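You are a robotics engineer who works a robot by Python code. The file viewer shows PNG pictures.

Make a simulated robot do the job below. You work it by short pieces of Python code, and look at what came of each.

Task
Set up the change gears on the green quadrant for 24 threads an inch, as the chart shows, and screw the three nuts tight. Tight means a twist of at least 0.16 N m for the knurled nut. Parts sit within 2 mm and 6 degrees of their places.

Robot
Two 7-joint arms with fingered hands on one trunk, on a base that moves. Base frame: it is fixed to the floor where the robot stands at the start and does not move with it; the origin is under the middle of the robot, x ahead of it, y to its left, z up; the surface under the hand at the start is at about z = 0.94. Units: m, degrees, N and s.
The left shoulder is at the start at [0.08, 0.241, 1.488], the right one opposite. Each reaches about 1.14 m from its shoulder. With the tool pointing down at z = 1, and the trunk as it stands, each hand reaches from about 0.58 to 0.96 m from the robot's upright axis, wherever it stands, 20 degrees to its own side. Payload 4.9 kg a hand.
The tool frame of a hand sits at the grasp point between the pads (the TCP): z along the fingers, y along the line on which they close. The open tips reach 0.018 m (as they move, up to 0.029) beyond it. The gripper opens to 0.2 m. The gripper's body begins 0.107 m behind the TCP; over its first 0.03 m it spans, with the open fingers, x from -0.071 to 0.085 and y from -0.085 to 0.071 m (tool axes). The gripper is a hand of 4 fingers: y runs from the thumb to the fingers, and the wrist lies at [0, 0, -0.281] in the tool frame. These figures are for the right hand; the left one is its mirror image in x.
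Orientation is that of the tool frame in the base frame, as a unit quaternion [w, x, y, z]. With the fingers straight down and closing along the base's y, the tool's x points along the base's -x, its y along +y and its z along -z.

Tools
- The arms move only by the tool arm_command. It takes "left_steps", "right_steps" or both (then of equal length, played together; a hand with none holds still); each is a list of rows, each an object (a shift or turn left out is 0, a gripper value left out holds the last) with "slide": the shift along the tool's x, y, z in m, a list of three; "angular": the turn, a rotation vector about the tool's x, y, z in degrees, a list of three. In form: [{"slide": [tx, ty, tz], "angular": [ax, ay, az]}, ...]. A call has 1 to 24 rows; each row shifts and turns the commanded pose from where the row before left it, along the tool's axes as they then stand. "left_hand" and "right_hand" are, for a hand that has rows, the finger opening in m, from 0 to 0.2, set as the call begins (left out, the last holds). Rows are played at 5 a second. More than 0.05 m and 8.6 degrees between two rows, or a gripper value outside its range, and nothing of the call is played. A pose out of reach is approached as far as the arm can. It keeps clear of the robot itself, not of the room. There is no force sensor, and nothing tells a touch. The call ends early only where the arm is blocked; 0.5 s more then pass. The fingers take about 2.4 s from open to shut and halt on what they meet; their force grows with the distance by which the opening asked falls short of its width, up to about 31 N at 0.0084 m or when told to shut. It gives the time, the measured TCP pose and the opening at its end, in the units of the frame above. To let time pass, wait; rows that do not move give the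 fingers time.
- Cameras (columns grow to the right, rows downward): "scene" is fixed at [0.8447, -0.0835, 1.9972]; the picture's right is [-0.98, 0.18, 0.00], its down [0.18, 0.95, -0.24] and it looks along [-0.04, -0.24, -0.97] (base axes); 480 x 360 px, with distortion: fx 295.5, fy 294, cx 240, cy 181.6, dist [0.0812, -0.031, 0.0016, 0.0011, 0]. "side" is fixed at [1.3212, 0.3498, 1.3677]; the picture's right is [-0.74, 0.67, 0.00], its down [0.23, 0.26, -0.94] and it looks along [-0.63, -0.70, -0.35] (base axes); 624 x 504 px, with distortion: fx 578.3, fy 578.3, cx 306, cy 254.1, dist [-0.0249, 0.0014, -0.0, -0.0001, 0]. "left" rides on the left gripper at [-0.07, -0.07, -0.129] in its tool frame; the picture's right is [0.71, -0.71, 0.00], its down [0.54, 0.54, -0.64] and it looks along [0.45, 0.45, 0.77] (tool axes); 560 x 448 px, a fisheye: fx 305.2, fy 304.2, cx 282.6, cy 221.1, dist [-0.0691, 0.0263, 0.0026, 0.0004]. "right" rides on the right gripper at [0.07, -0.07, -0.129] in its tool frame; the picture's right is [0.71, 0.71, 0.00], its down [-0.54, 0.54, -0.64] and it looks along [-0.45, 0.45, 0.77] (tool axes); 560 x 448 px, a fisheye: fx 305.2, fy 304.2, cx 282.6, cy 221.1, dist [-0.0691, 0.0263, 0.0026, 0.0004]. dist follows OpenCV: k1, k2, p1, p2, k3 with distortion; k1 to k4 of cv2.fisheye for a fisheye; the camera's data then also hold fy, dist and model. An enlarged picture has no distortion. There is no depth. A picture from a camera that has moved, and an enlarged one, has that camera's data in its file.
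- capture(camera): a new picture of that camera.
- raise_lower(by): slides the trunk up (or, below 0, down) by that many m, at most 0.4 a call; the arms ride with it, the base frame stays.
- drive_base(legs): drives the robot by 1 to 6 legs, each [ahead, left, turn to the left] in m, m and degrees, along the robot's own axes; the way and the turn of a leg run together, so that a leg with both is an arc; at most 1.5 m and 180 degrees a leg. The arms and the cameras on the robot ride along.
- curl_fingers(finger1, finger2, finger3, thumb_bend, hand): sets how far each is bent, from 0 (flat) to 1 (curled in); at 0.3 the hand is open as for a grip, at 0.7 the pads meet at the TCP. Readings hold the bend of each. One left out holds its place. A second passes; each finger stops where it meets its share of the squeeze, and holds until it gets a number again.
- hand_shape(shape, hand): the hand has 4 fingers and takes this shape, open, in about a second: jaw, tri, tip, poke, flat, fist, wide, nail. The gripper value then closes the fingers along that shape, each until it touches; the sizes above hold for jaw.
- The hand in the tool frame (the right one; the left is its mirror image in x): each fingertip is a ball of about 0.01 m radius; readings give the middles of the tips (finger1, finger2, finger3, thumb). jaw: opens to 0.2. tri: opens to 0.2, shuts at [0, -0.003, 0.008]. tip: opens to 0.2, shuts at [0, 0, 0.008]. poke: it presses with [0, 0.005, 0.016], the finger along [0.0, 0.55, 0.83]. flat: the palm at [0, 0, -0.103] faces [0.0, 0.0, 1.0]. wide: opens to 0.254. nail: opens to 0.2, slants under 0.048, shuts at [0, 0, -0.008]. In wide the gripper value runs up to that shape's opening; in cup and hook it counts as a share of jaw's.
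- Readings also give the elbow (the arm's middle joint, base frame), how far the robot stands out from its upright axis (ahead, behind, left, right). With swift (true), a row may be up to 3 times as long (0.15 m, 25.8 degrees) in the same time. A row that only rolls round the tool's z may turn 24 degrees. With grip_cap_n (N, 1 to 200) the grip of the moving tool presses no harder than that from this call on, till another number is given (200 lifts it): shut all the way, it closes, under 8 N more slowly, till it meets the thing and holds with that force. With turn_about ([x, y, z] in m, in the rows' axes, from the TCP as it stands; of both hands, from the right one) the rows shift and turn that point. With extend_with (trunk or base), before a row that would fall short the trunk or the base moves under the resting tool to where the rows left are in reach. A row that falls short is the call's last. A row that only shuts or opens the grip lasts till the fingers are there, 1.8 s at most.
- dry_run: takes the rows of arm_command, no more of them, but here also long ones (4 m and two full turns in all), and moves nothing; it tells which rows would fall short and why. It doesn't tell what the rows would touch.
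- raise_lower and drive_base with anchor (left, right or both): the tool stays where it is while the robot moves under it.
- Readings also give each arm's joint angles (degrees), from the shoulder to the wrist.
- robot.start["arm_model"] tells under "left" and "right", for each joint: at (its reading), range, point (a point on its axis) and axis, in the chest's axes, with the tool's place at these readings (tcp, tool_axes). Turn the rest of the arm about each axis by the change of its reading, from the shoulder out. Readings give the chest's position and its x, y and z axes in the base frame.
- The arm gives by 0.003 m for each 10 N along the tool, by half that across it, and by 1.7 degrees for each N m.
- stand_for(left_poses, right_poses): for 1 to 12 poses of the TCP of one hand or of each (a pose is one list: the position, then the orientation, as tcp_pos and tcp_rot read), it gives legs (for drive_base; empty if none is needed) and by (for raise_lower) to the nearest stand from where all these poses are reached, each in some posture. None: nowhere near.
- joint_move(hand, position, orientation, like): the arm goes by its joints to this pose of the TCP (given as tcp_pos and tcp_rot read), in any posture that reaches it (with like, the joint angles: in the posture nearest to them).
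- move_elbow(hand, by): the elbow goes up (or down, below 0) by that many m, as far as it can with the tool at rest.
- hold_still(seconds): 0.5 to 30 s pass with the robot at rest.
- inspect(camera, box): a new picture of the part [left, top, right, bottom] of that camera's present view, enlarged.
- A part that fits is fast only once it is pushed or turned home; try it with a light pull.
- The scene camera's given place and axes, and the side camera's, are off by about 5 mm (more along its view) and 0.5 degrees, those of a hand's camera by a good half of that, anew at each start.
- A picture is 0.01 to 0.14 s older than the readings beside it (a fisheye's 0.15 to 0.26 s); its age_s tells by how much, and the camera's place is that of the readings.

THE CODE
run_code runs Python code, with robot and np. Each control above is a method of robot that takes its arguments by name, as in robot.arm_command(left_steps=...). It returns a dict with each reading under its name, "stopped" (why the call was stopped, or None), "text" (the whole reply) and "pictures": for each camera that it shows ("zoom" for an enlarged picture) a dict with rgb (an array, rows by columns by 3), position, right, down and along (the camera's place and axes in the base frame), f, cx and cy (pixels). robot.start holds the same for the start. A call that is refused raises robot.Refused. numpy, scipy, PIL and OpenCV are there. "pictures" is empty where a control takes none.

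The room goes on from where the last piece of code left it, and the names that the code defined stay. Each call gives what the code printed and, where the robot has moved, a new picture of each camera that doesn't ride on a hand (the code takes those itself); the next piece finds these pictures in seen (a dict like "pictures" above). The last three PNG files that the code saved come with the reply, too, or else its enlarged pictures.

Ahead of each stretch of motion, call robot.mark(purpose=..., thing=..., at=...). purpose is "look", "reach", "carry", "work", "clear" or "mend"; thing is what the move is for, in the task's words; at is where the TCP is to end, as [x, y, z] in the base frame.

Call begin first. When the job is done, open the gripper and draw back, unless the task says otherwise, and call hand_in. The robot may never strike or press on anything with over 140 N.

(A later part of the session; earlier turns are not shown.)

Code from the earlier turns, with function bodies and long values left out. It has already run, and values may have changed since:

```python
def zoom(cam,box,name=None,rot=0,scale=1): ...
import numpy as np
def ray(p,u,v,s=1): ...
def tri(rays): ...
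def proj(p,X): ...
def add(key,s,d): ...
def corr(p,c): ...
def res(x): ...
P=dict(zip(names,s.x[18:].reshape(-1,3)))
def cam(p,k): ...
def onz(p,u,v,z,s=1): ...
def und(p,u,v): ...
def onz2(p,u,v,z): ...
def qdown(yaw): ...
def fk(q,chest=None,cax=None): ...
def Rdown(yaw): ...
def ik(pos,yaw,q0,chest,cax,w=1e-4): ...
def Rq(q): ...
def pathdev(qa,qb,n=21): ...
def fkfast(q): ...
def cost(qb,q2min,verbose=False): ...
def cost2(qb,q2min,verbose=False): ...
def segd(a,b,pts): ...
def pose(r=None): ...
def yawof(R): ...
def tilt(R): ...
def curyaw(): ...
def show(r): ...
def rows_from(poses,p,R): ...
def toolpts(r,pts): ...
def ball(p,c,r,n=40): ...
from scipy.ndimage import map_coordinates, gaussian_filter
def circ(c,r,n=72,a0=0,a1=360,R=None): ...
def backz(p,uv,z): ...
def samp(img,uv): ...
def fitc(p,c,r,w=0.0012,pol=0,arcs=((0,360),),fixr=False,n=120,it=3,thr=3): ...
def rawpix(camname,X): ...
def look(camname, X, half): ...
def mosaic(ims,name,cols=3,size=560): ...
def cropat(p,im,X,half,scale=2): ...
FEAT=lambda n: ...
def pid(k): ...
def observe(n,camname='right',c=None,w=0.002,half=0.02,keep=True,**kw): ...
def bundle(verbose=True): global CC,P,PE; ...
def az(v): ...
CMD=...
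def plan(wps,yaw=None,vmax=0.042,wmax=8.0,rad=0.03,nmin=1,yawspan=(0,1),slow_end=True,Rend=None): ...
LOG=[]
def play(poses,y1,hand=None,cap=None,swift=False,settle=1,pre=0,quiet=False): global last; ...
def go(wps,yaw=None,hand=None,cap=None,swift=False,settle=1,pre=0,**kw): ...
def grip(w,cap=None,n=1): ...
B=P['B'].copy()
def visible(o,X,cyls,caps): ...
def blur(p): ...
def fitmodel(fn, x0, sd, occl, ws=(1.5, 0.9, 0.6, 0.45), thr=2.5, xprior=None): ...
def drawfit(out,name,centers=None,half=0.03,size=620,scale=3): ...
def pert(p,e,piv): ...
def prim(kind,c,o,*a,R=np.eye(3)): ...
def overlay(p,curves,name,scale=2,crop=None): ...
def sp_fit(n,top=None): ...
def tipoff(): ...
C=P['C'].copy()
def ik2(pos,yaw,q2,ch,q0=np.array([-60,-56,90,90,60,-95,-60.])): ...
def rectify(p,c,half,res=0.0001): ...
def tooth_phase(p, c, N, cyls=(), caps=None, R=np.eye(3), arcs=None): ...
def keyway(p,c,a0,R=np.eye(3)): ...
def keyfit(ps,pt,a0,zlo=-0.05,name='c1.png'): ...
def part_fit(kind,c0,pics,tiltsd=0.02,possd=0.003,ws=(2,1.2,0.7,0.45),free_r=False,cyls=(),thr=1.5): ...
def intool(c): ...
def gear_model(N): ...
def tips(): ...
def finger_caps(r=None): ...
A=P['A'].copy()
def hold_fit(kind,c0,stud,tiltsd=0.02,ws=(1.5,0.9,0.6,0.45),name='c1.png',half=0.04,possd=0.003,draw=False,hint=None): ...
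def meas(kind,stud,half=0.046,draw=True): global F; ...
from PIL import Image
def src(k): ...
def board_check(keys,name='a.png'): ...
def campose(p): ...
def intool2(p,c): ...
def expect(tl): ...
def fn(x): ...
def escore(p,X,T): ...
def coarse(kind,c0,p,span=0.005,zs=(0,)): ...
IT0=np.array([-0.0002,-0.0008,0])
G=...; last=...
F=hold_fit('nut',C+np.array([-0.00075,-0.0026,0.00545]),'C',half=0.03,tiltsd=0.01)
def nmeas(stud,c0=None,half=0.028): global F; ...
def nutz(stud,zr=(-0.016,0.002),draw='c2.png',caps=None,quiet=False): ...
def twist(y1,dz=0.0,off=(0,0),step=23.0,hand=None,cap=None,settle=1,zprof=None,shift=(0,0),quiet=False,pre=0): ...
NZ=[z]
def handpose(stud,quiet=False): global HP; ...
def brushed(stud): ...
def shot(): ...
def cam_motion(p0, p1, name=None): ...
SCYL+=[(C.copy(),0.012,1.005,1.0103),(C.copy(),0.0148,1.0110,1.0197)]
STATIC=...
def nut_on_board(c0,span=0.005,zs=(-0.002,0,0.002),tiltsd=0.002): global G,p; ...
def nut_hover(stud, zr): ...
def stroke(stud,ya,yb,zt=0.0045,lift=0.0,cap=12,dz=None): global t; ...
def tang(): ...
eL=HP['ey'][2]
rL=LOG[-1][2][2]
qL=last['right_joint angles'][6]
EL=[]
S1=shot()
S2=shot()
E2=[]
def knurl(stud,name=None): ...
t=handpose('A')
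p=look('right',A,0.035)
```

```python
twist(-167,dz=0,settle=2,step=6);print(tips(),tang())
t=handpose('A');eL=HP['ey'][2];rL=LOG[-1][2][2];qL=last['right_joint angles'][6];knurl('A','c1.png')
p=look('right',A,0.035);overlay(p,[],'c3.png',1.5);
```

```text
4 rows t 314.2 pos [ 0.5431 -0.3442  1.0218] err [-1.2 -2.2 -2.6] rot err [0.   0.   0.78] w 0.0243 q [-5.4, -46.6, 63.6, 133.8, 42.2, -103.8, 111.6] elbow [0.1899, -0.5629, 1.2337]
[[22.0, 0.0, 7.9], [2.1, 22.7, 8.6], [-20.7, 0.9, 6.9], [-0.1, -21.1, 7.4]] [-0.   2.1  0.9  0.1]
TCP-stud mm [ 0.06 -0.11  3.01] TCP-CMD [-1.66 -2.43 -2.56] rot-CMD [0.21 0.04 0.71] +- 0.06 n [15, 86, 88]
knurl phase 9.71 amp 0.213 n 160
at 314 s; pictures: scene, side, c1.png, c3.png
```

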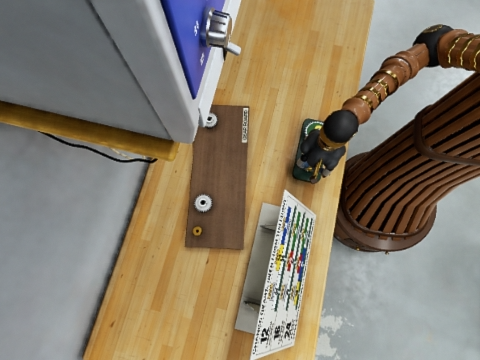

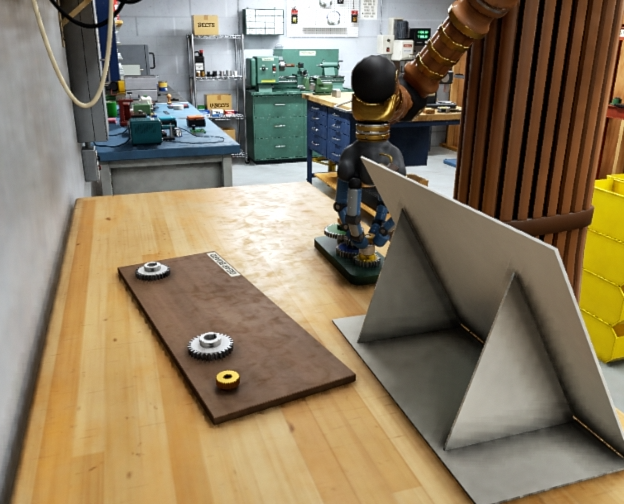

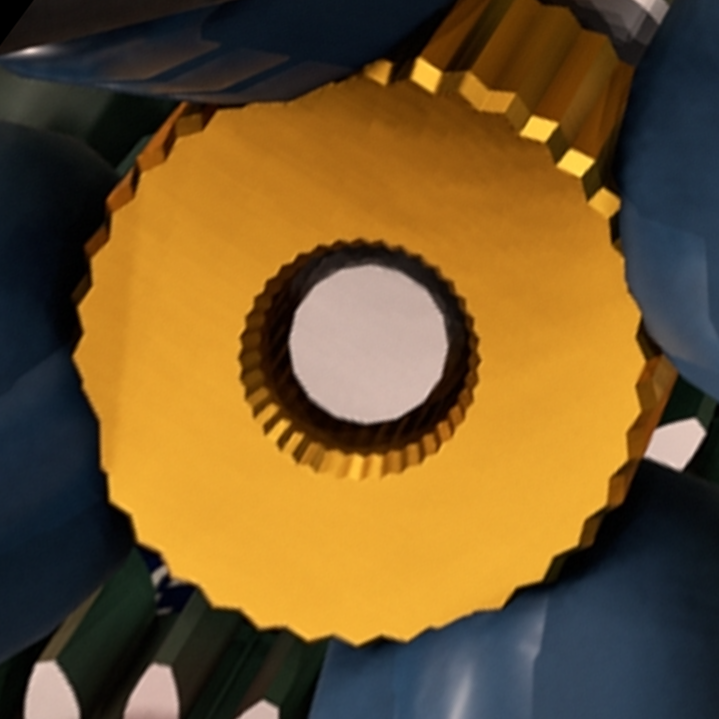

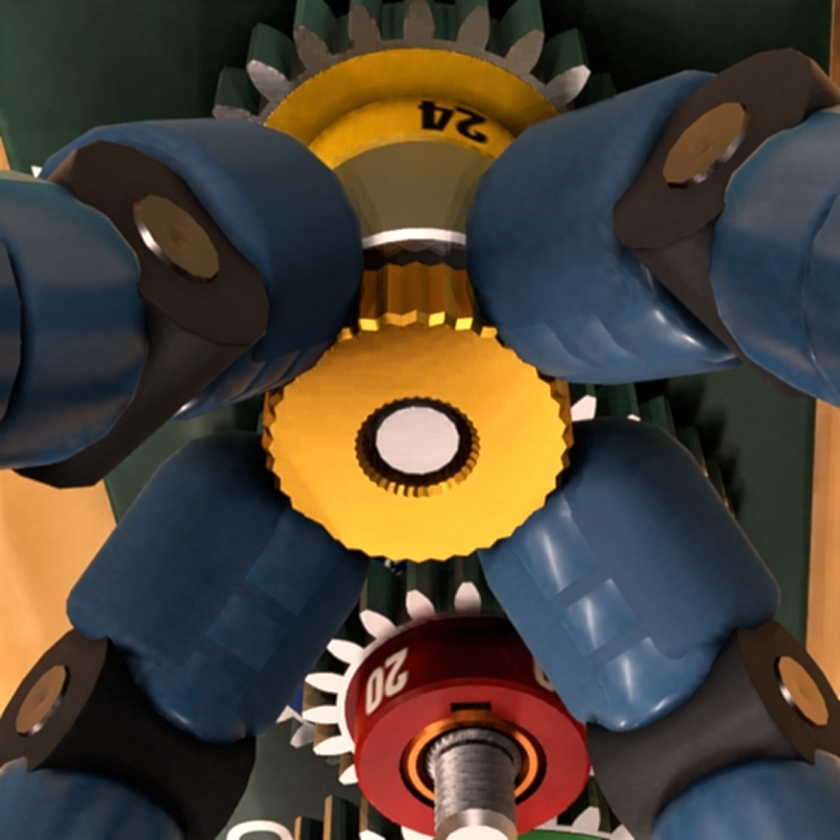

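```python
robot.mark(purpose='clear',thing='nut for A',at=[A[0],A[1],1.055])
grip(0.039,n=3)
t=handpose('A');print('spring-back: camera',round(eL-HP['ey'][2],2),'reading',round(rL-LOG[-1][2][2],2),'joint',round(last['right_joint angles'][6]-qL,2))
NZ[0]=nutz('A',(-0.0136,-0.011));knurl('A','c1.png')
```

```text
3 rows t 316.5 pos [ 0.5425 -0.3449  1.0222] err [-1.8 -2.9 -2.2] rot err [-0.01  0.11 -0.03] w 0.0386 q [-5.4, -46.4, 63.7, 133.7, 42.1, -104.1, 112.2] elbow [0.1925, -0.5565, 1.232]
tips [[29.4, 0.4, 7.6], [0.2, 30.1, 8.0], [-29.3, -0.6, 9.0], [0.2, -28.8, 9.3]]
TCP-stud mm [-0.73 -0.65  4.58] TCP-CMD [-2.44 -2.96 -0.99] rot-CMD [ 0.24  0.17 -0.22] +- 0.05 n [15, 97, 84]
spring-back: camera 0.93 reading 0.81 joint 0.6
nut A bottom z mm -12.76 +- 0.05 side 0.21 n 99
knurl phase 9.9 amp 0.168 n 760
at 317 s; pictures: scene, side, c2.png, c1.png
```

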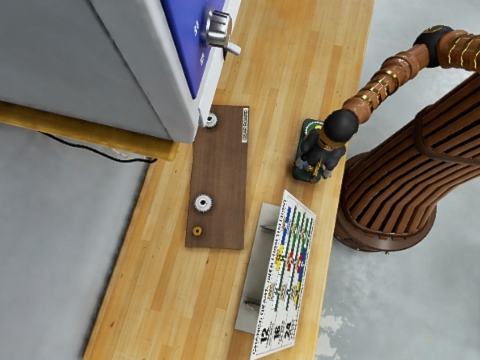

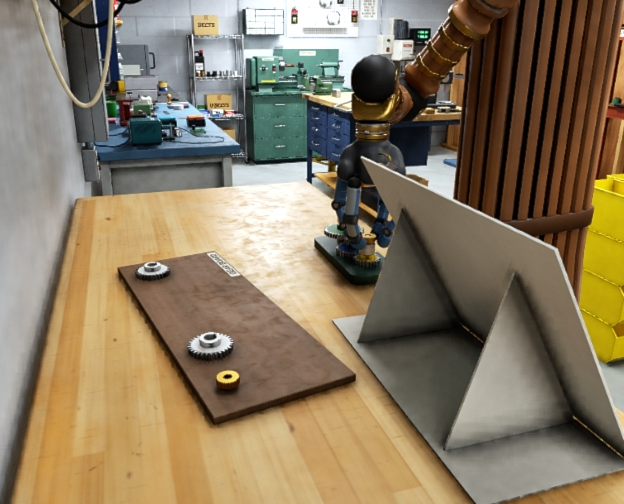

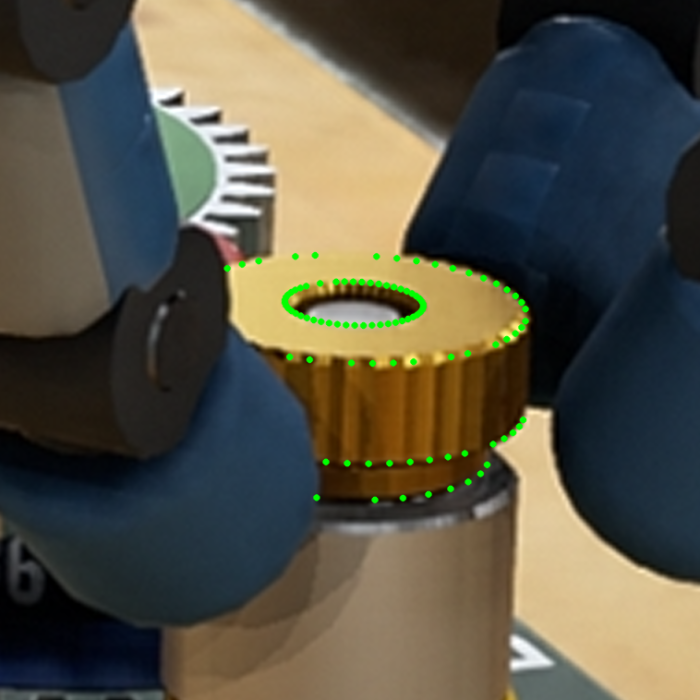

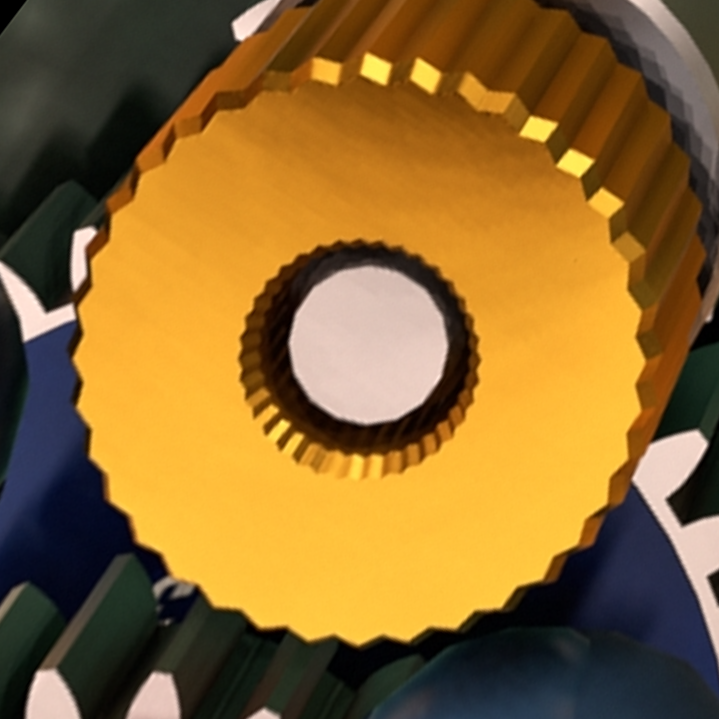

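```python
SCYL+=[(A.copy(),0.012,1.005,1.0103),(A.copy(),0.0148,1.0110,1.0196)]
STATIC=[(c,k) for c,k in STATIC if not(np.allclose(c,A) and ((k[0]=='s' and k[1]<0.006) or k[1] in (0.010,0.004)))]+[(A.copy(),('c',0.0059,0.00125,'all',40))]
STATIC=[(c,k) for c,k in STATIC if not(np.allclose(c,C) and k[1]==0.004)]
c0=CMD['p'].copy();g=P['n3'].copy()
poses,y1=plan([c0+[0,0,0.036],(0.68,-0.425,1.06),(0.85,-0.355,1.05),(g[0]+0.002,g[1]+0.001,1.035),(g[0]+0.002,g[1]+0.001,0.995)],yaw=62,rad=0.035,wmax=17,yawspan=(0.07,0.85))
print(len(poses),[round(pp[2],3) for pp,_ in poses[:5]],[round(yawof(RR)) for _,RR in poses[:5]])
r_=robot.dry_run(right_steps=rows_from(poses,CMD['p'],CMD['R']));print(r_['text'][:600])
```

```text
21 [np.float64(1.035), np.float64(1.053), np.float64(1.06), np.float64(1.06), np.float64(1.06)] [-167, -167, -159, -143, -126]
every row is in reach
right fingertips at the last pose, as now bent (base frame): [[0.959, -0.212, 0.986], [0.946, -0.173, 0.986], [0.986, -0.161, 0.987], [0.998, -0.2, 0.986]]
at 317 s; pictures: scene, side
```

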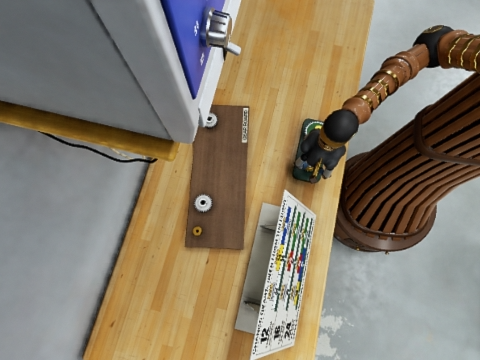

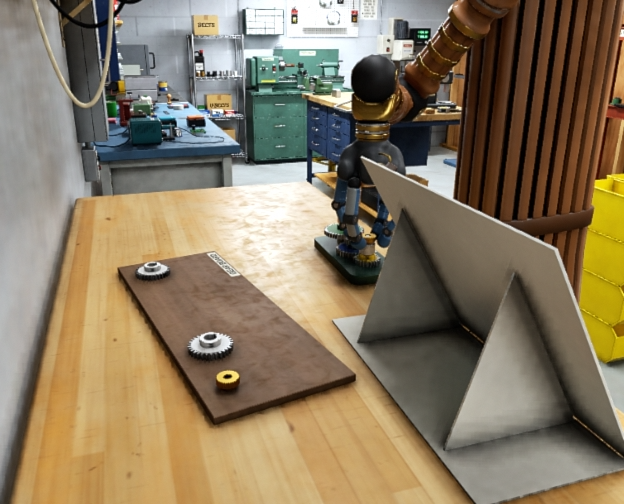

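```python
play(poses[:2],-167,settle=0,quiet=True)
robot.mark(purpose='reach',thing='nut for B',at=[g[0],g[1],0.972])
play(poses[2:],y1,hand=0.044,swift=True,settle=2)
it=nut_on_board(g-[0,0,0.014]);drawfit(G['out'],'c1.png',size=700)
def ray_fix(zt=0.9659):
    o_=p['position'];c_=G['c']+[0,0,0.014];c1=o_+(c_-o_)*(zt-o_[2])/(c_[2]-o_[2]);return intool2(p,c1)
print(ray_fix()*1000,campose(p)[0]-CMD['p'])
ps=look('side',B-[0,0,0.03],0.06);overlay(ps,[],'c2.png');nutz('A',draw=None);nutz('C',draw=None);
```

```text
21 rows t 322.1 pos [ 0.9714 -0.1851  0.994 ] err [-3.1  0.8 -1. ] rot err [ 0.31 -0.08  0.01] w 0.0425 q [-84.7, -57.9, 108.7, 57.7, 53.8, -86.5, -122.4] elbow [0.5928, -0.3628, 1.3254]
nut c [ 0.9728 -0.1871  0.9525] d [ 0.12 -0.46  0.66] +- [0.08 0.2  0.35] tilt [0.01 0.01] dr 0.0 n [94]
top in tool [ 1.25 -2.   27.58] [[30.6, -0.4, 8.0], [0.2, 31.5, 8.6], [-32.0, 0.4, 7.9], [0.1, -30.3, 9.1]]
[ 0.9736 -1.7233 28.2316] [-0.0029  0.0006 -0.0009]
nut A bottom z mm -12.7 +- 0.05 side 0.24 n 120
nut C bottom z mm -12.6 +- 0.05 side 0.08 n 123
at 322 s; pictures: scene, side, c1.png, c2.png
```

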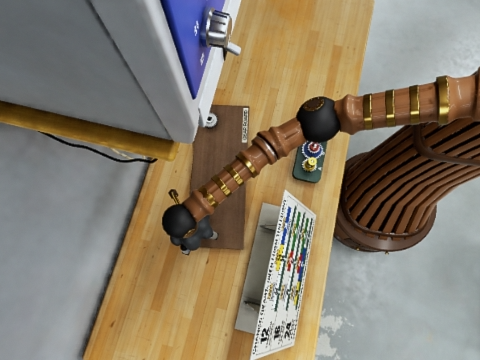

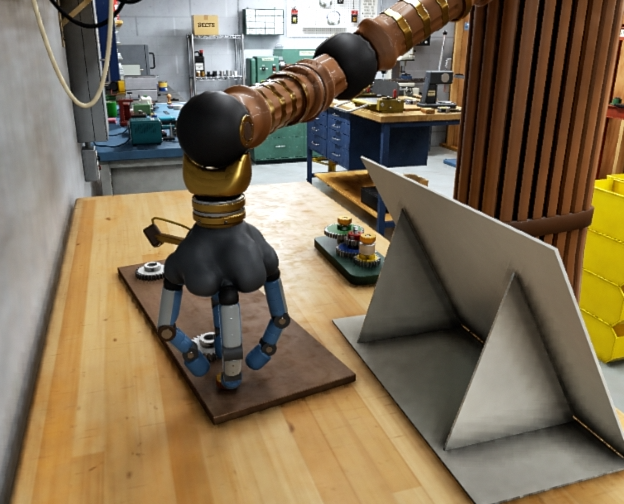

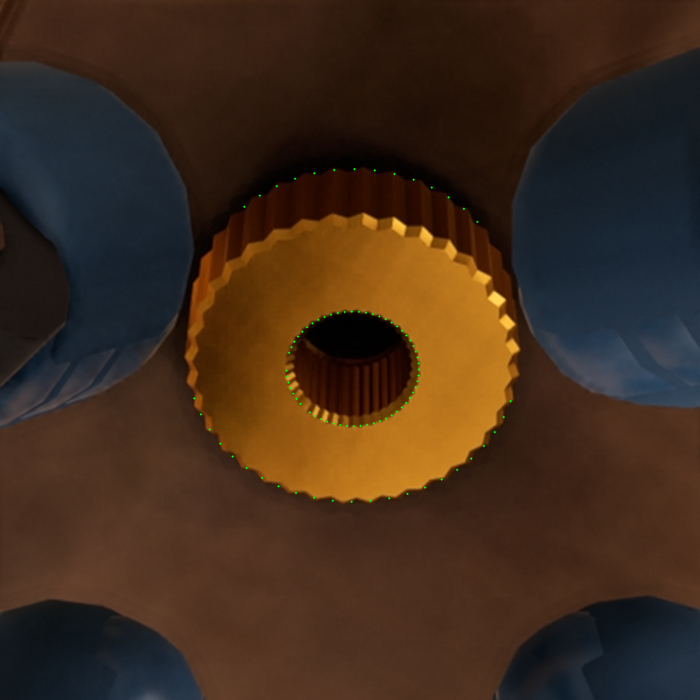

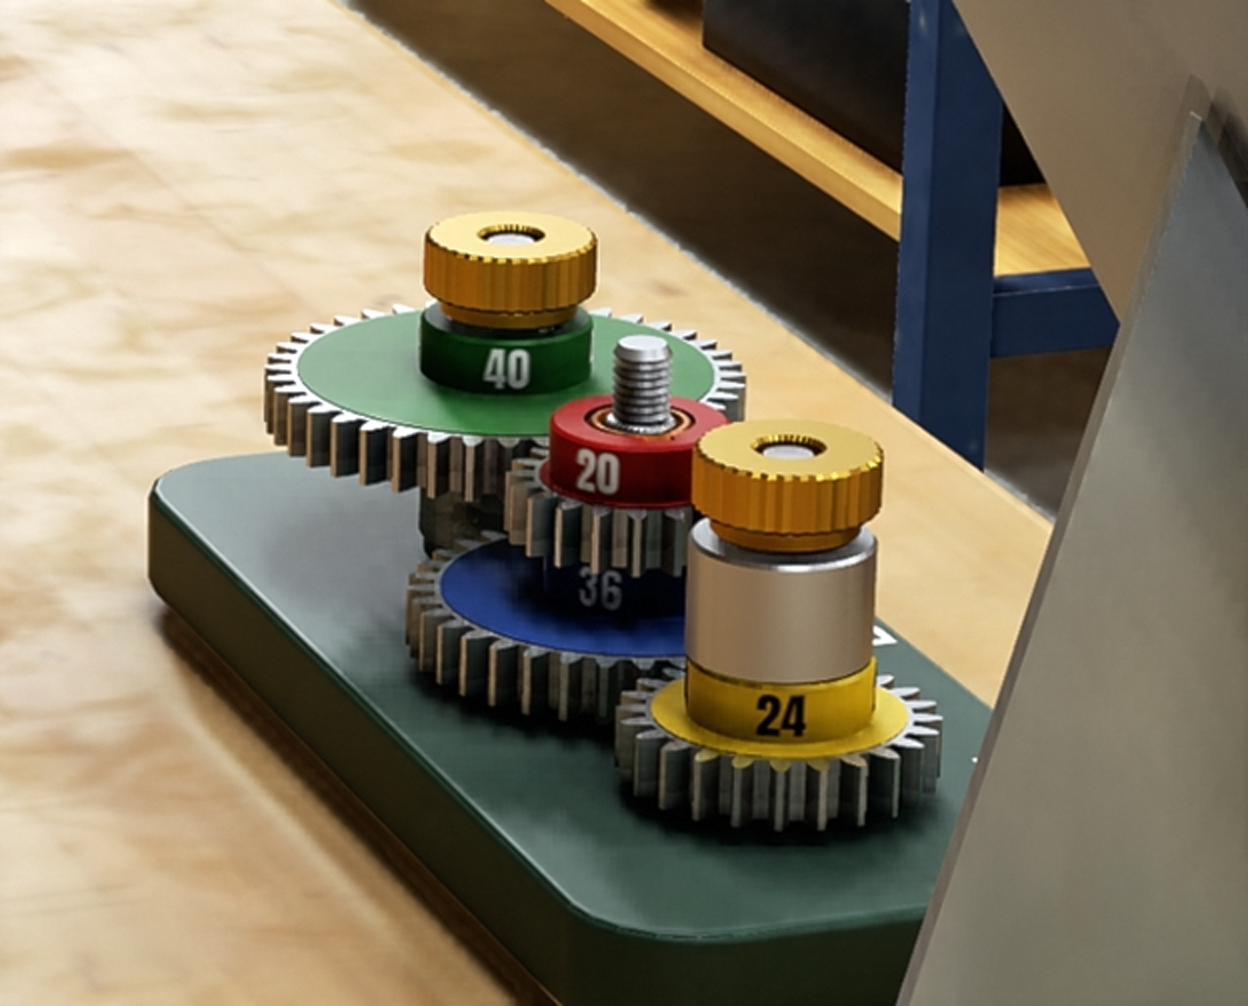

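```python
d=CMD['R']@(ray_fix()-IT0)*0.7;d[2]=0.9714-CMD['p'][2];print(d)
go([CMD['p']+d],vmax=0.009,settle=1)
it=nut_on_board(G['c'],0.003,(-0.0015,0,0.0015));it=ray_fix();print(it*1000)
if np.linalg.norm((it-IT0)[:2])<0.003 and it[2]<0.0068:
    grip(0.0,cap=12,n=4)
    it=nut_on_board(g-[0,0,0.013],0.004,(-0.0015,0,0.0015),0.01);print(ray_fix(0.9665)*1000,tipoff()*1000)
drawfit(G['out'],'c1.png',size=700)
ps=look('side',g,0.04);overlay(ps,[(circ(g,0.0147,36),(255,0,0))],'c2.png',1.5);
```

```text
[ 0.0002 -0.001  -0.0236]
4 rows t 323.4 pos [ 0.9726 -0.1878  0.9723] err [-2.1 -0.9  0.9] rot err [ 0.31 -0.08  0.01] w 0.0436 q [-85.6, -57.3, 108.1, 54.7, 53.7, -83.9, -123.6] elbow [0.5899, -0.3583, 1.3201]
nut c [ 0.9732 -0.1858  0.9546] d [ 0.24 -1.27  2.01] +- [0.05 0.15 0.22] tilt [-0.03 -0.01] dr 0.0 n [122]
top in tool [-0.31 -0.75  4.36] [[30.6, -0.4, 8.0], [0.7, 30.5, 8.6], [-32.0, 0.4, 7.9], [0.1, -30.8, 8.4]]
[-1.6715  0.6055  7.0182]
at 323 s; pictures: scene, side, c1.png, c2.png
```

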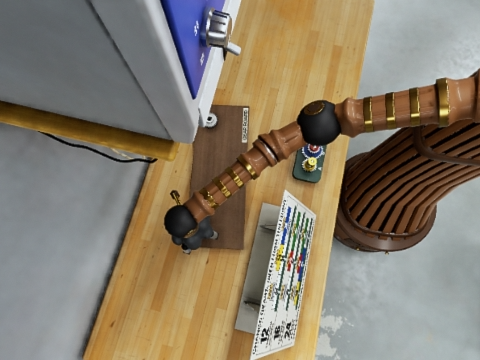

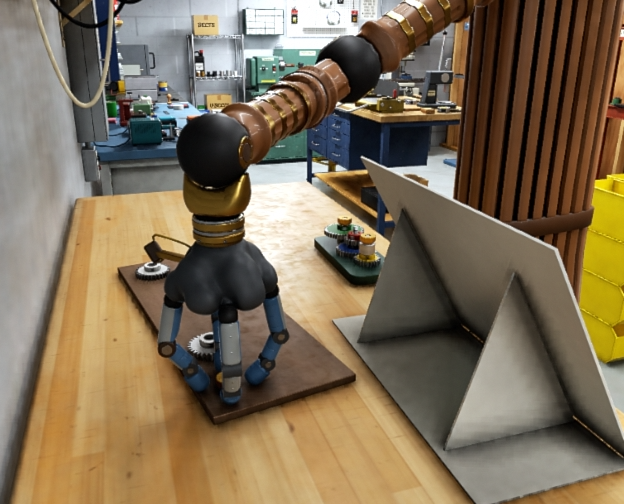

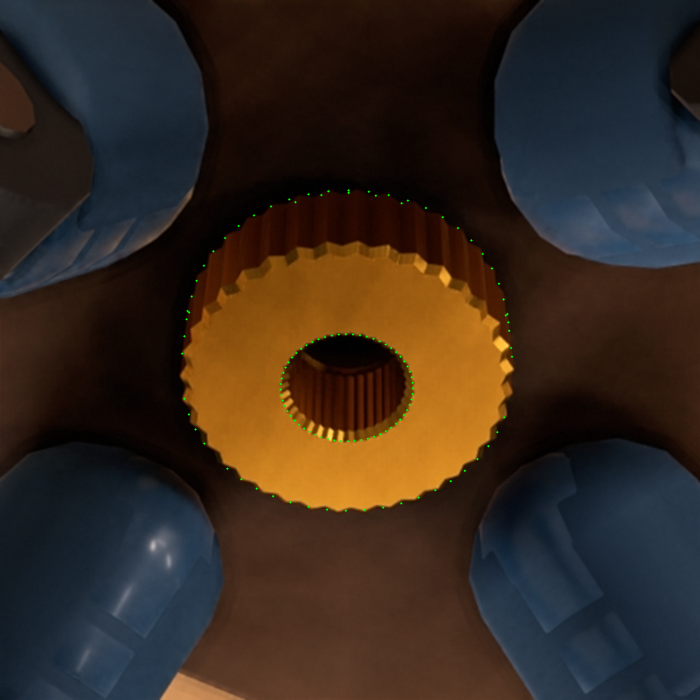

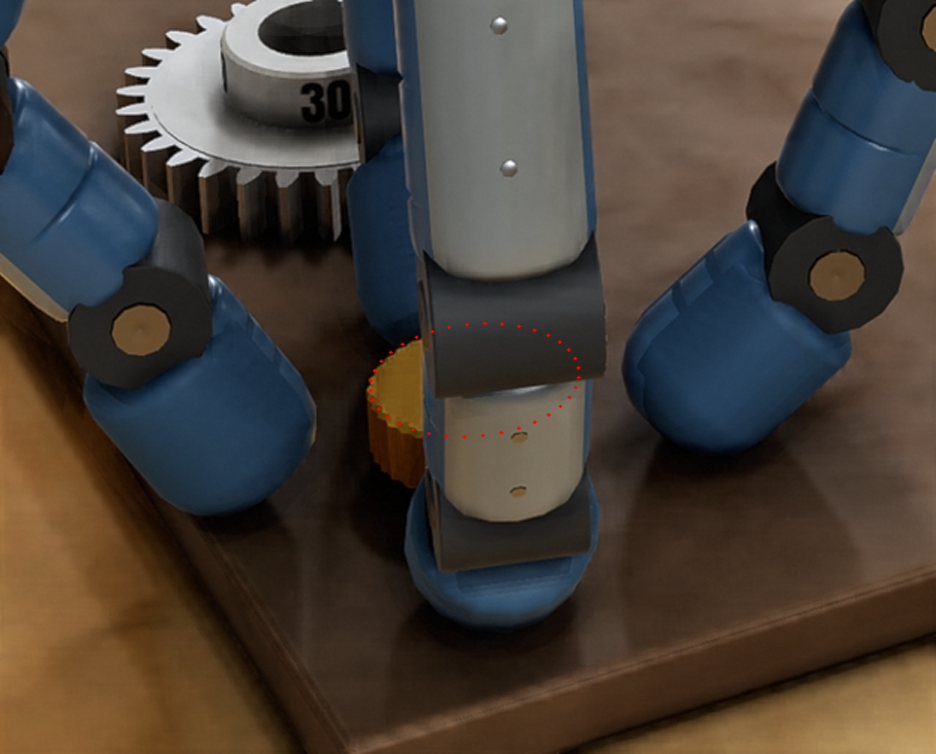

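```python
grip(0.0,cap=12,n=4)
it=nut_on_board(g-[0,0,0.012],0.004,(-0.0015,0,0.0015),0.01);print(tipoff()*1000)
o_=p['position'];c_=G['c']+[0,0,0.014];a_=intool2(p,o_);b_=intool2(p,c_);IT=a_+(b_-a_)*(0.0042-a_[2])/(b_[2]-a_[2])+[0,0,0.014];print(IT*1000)
drawfit(G['out'],'c1.png',size=700)
ps=look('side',g,0.04);overlay(ps,[(circ(g,0.0147,36),(255,0,0))],'c2.png',1.5);
```

```text
4 rows t 324.7 pos [ 0.9728 -0.188   0.9721] err [-1.9 -1.1  0.7] rot err [0.35 0.08 0.01] w 0.0255 q [-85.7, -57.3, 108.2, 54.5, 53.8, -83.9, -123.7] elbow [0.5899, -0.3583, 1.3201]
tips [[22.0, -0.3, 7.6], [0.3, 21.9, 8.4], [-22.8, -0.6, 7.5], [-0.2, -22.5, 7.8]]
nut c [ 0.974  -0.1861  0.9545] d [ 0.33 -0.4   0.62] +- [0.09 0.23 0.32] tilt [ 0.04 -0.13] dr 0.0 n [74]
top in tool [-0.57 -1.34  4.13] [[22.0, -0.3, 7.6], [0.3, 21.9, 8.4], [-22.8, -0.6, 7.5], [-0.2, -22.5, 7.8]]
[-0.4 -0.3  0. ]
[-0.6103 -1.3068 18.2   ]
at 325 s; pictures: scene, side, c1.png, c2.png
```

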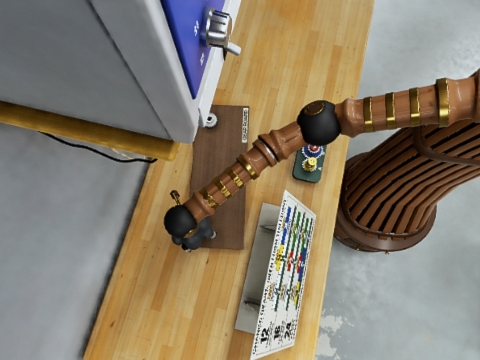

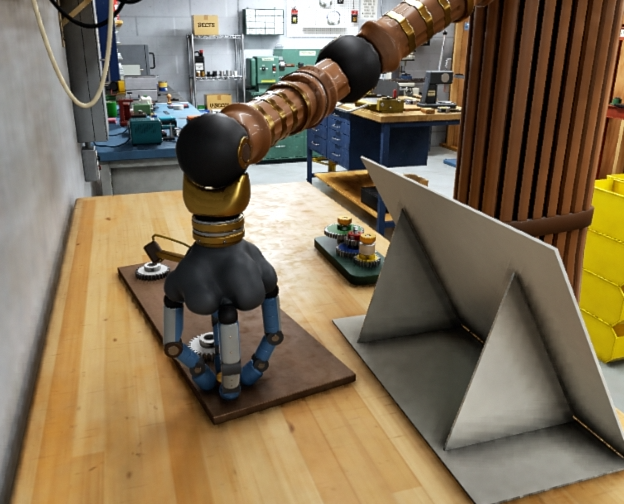

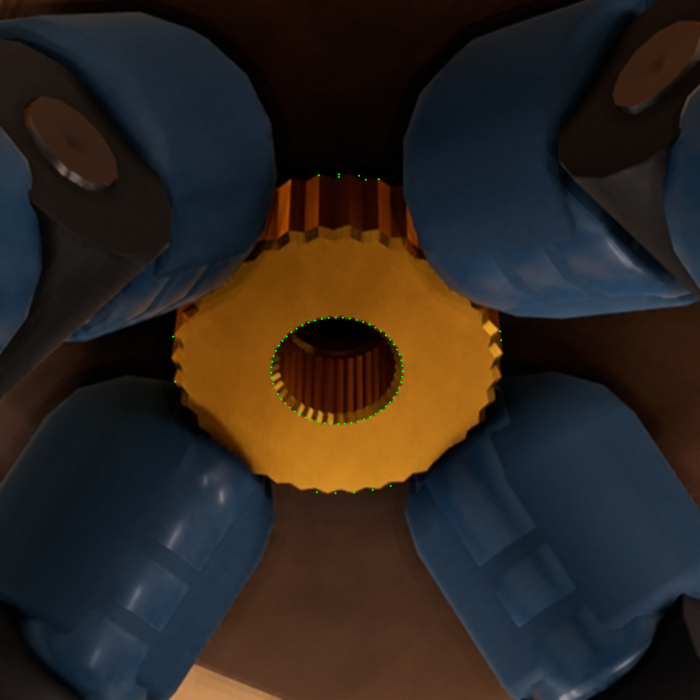

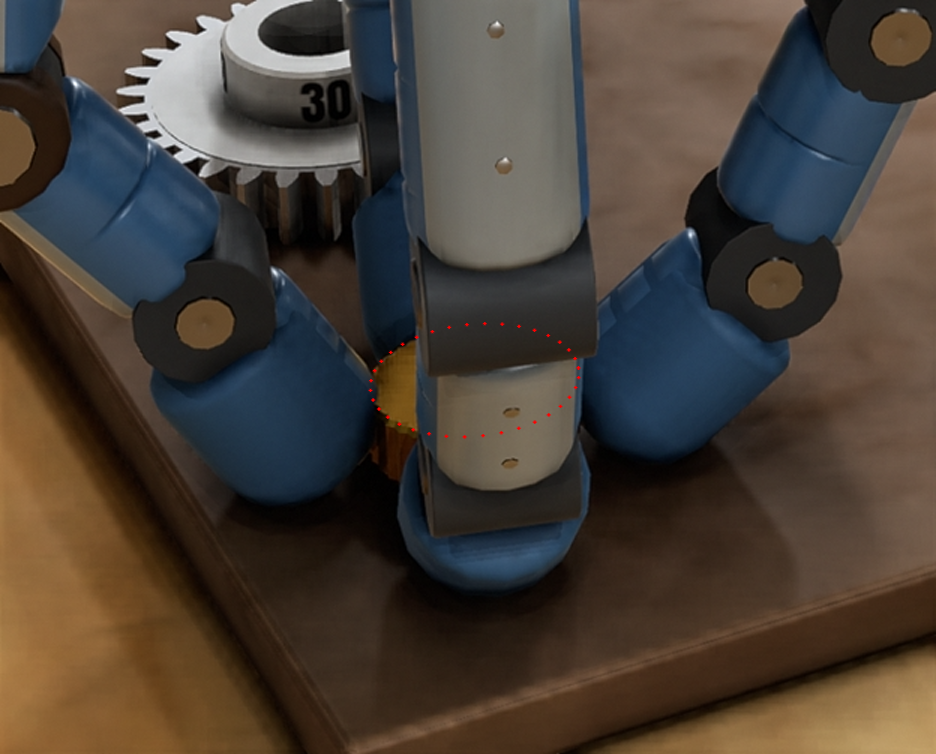

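```python
YB=103.0
robot.mark(purpose='carry',thing='nut for B',at=[B[0],B[1],1.031])
off=Rdown(YB)@np.array([IT[0],IT[1],0]);t=B-off+[0.0023,0.0017,0];c0=CMD['p'].copy()
go([(c0[0],c0[1],1.03),(0.85,-0.355,1.045),(0.68,-0.425,1.06),(t[0],t[1],1.062),(t[0],t[1],1.0405)],yaw=YB,vmax=0.04,rad=0.04,yawspan=(0.3,0.9),settle=3);print(tips())
o=nut_hover('B',None)
poses=[(CMD['p'],Rdown(y)) for y in np.linspace(YB,-237,18)[1:]]
print(robot.dry_run(right_steps=rows_from(poses,CMD['p'],CMD['R']))['text'][:500])
```

```text
22 rows t 329.8 pos [ 0.5165 -0.4001  1.0384] err [-2.7 -1.4 -2.1] rot err [ 0.18 -0.14 -0.09] w 0.0249 q [-1.7, -57.8, 63.4, 135.5, 49.6, -96.2, -158.5] elbow [0.1565, -0.6124, 1.2986]
[[22.0, -0.3, 7.6], [0.3, 21.9, 8.4], [-22.9, -1.3, 7.9], [-0.2, -22.5, 7.8]]
start [-1.3 -0.2  1.9] expected [-0.6 -1.   2.3]
part-stud mm [-2.48 -0.57  1.66] +- [0.14 0.13 0.1 ] tilt [0.13 0.36] cam err [-0.98  0.28  0.32] [-0.18  0.15 -0.08] side [ 0.01 -0.07] n [45, 71, 220, 4, 42, 40] start [-1.2  0.3  0. ]
in tool [-1.   -0.47 19.2 ]
every row is in reach
right fingertips at the last pose, as now bent (base frame): [[0.528, -0.418, 1.03], [0.498, -0.412, 1.03], [0.505, -0.38, 1.03], [0.535, -0.388, 1.03]]
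at 330 s; pictures: scene, side, c1.png
```

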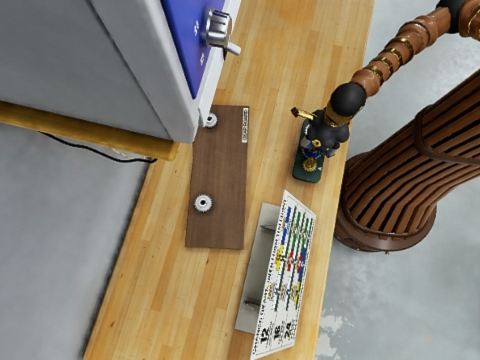

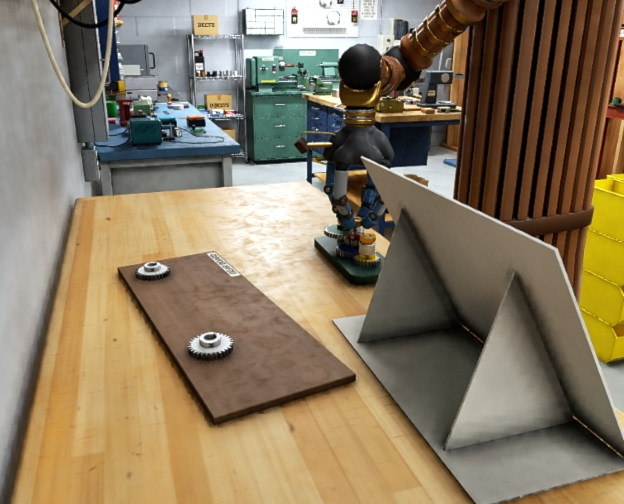

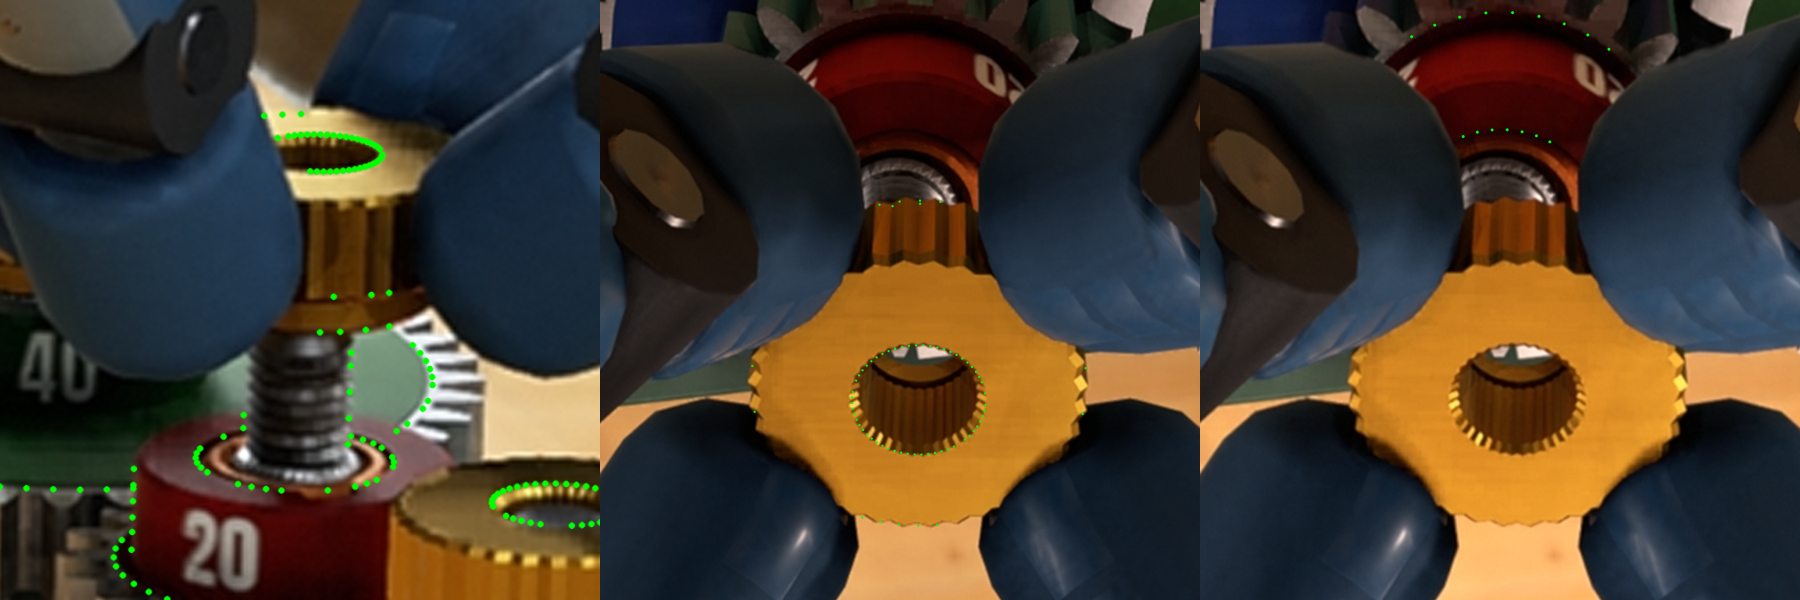

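```python
IT=intool2(F['hp'],F['c']-F['cam'][:3])
c0=CMD['p'].copy();d=np.array([0.0021,0.0005,0])
go([c0+d+[0,0,-0.001],c0+d+[0,0,-0.0089]],vmax=0.0022,rad=0.0008,settle=2);print(tips())
NZ[0]=nutz('B',(-0.009,0.002));t=handpose('B')
p=look('right',B,0.035);overlay(p,[],'c1.png',1.5);
```

```text
9 rows t 331.7 pos [ 0.5202 -0.4009  1.0305] err [-1.1 -2.7 -1.1] rot err [ 0.11 -0.23 -0.25] w 0.0248 q [-2.1, -57.5, 62.7, 134.5, 48.9, -95.5, -158.6] elbow [0.1599, -0.6119, 1.2986]
[[22.0, -0.3, 7.6], [0.3, 21.9, 8.4], [-22.8, -0.3, 8.2], [-0.1, -20.7, 8.1]]
nut B bottom z mm -6.78 +- 0.06 side 0.0 n 54
TCP-stud mm [ 0.17 -0.67 12.01] TCP-CMD [-3.09 -1.98 -0.75] rot-CMD [ 0.   -0.05 -0.24] +- 0.09 n [8, 27, 38]
at 332 s; pictures: scene, side, c2.png, c1.png
```

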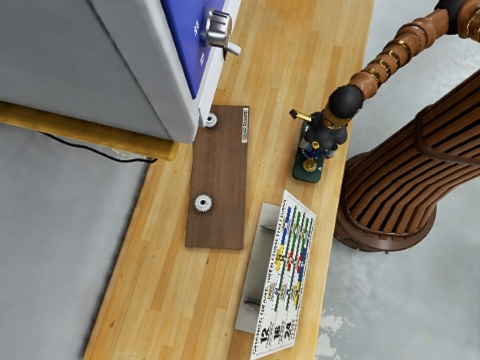

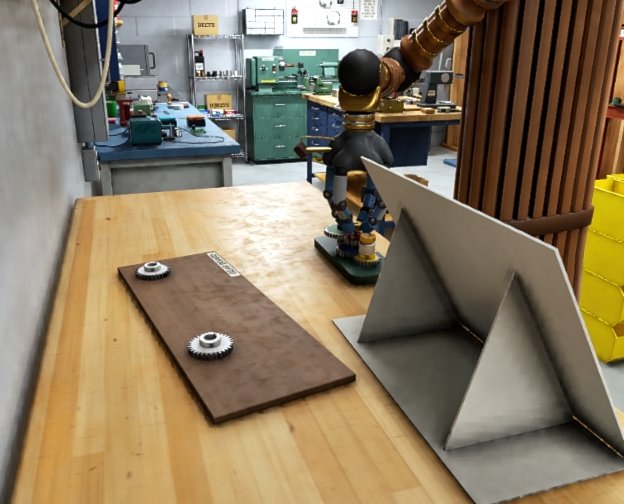

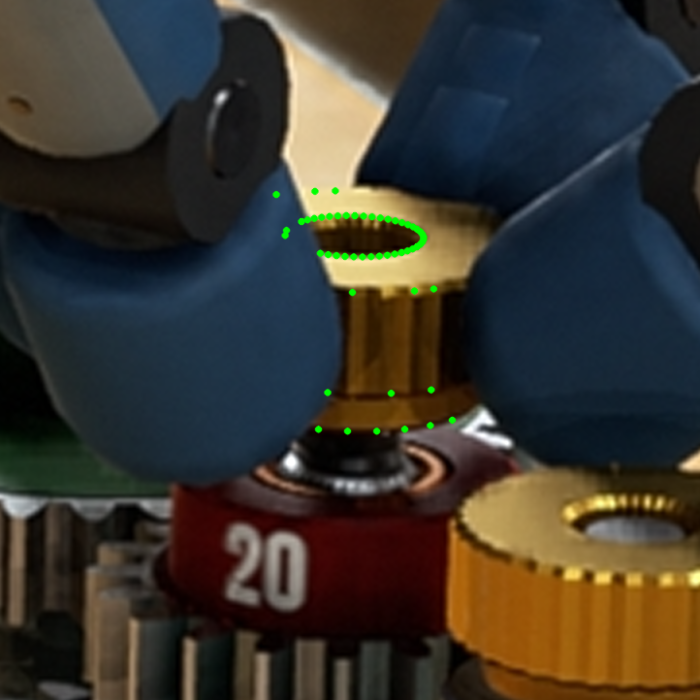

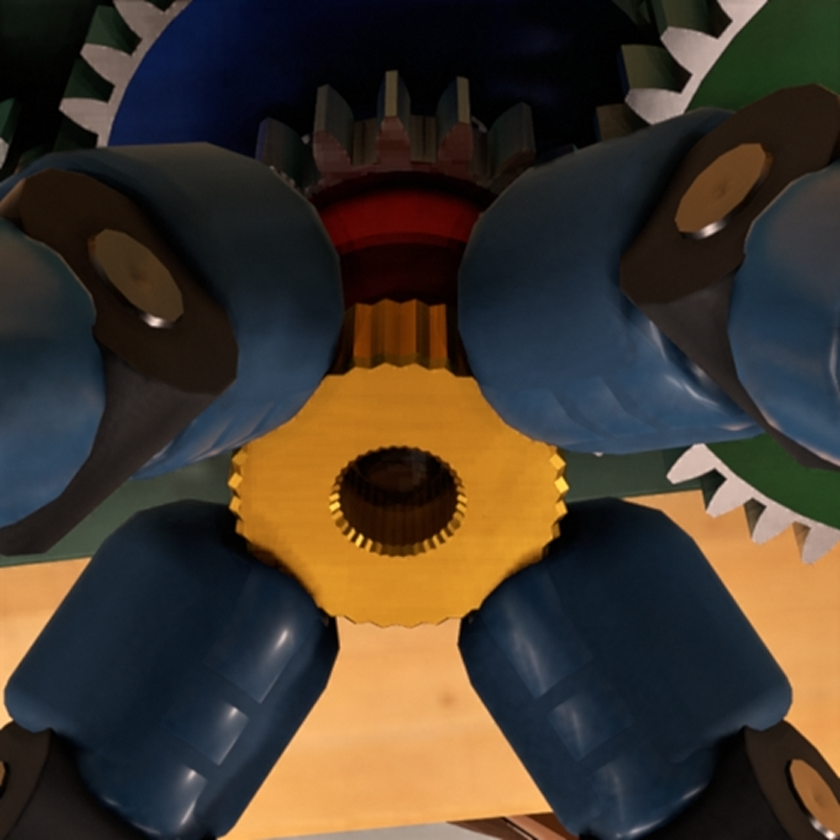

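```python
robot.mark(purpose='work',thing='nut for B',at=[B[0],B[1],1.023])
zB0=NZ[0]
twist(-236,dz=-0.0010,off=(-0.0006,0.0),settle=1,step=25);print(tips(),tang())
NZ[0]=zB0-0.0015*339/360;z=nutz('B',(NZ[0]-0.0008,NZ[0]+0.0016));t=handpose('B')
ps=look('side',B+[0,0,0.005],0.055);overlay(ps,[],'c3.png',2)
p=look('right',B,0.06);overlay(p,[],'c1.png',1.5);
```

```text
16 rows t 335.5 pos [ 0.5193 -0.3985  1.0283] err [-2.2 -0.4 -2.3] rot err [ 0.1  -0.05 -0.21] w 0.0261 q [15.7, -31.8, 64.6, 134.3, 32.0, -115.4, 156.4] elbow [0.1314, -0.4524, 1.163]
[[21.2, 0.0, 6.3], [0.3, 21.9, 8.4], [-23.5, -1.1, 7.8], [-0.4, -22.1, 7.3]] [-0.   0.3 -1.1  0.4]
nut B bottom z mm -8.19 +- 0.17 side -0.05 n 17
TCP-stud mm [ 0.08 -1.44  9.8 ] TCP-CMD [-3.39 -2.84 -1.96] rot-CMD [0.08 0.01 0.12] +- 0.09 n [22, 30, 16]
at 336 s; pictures: scene, side, c2.png, c3.png, c1.png
```

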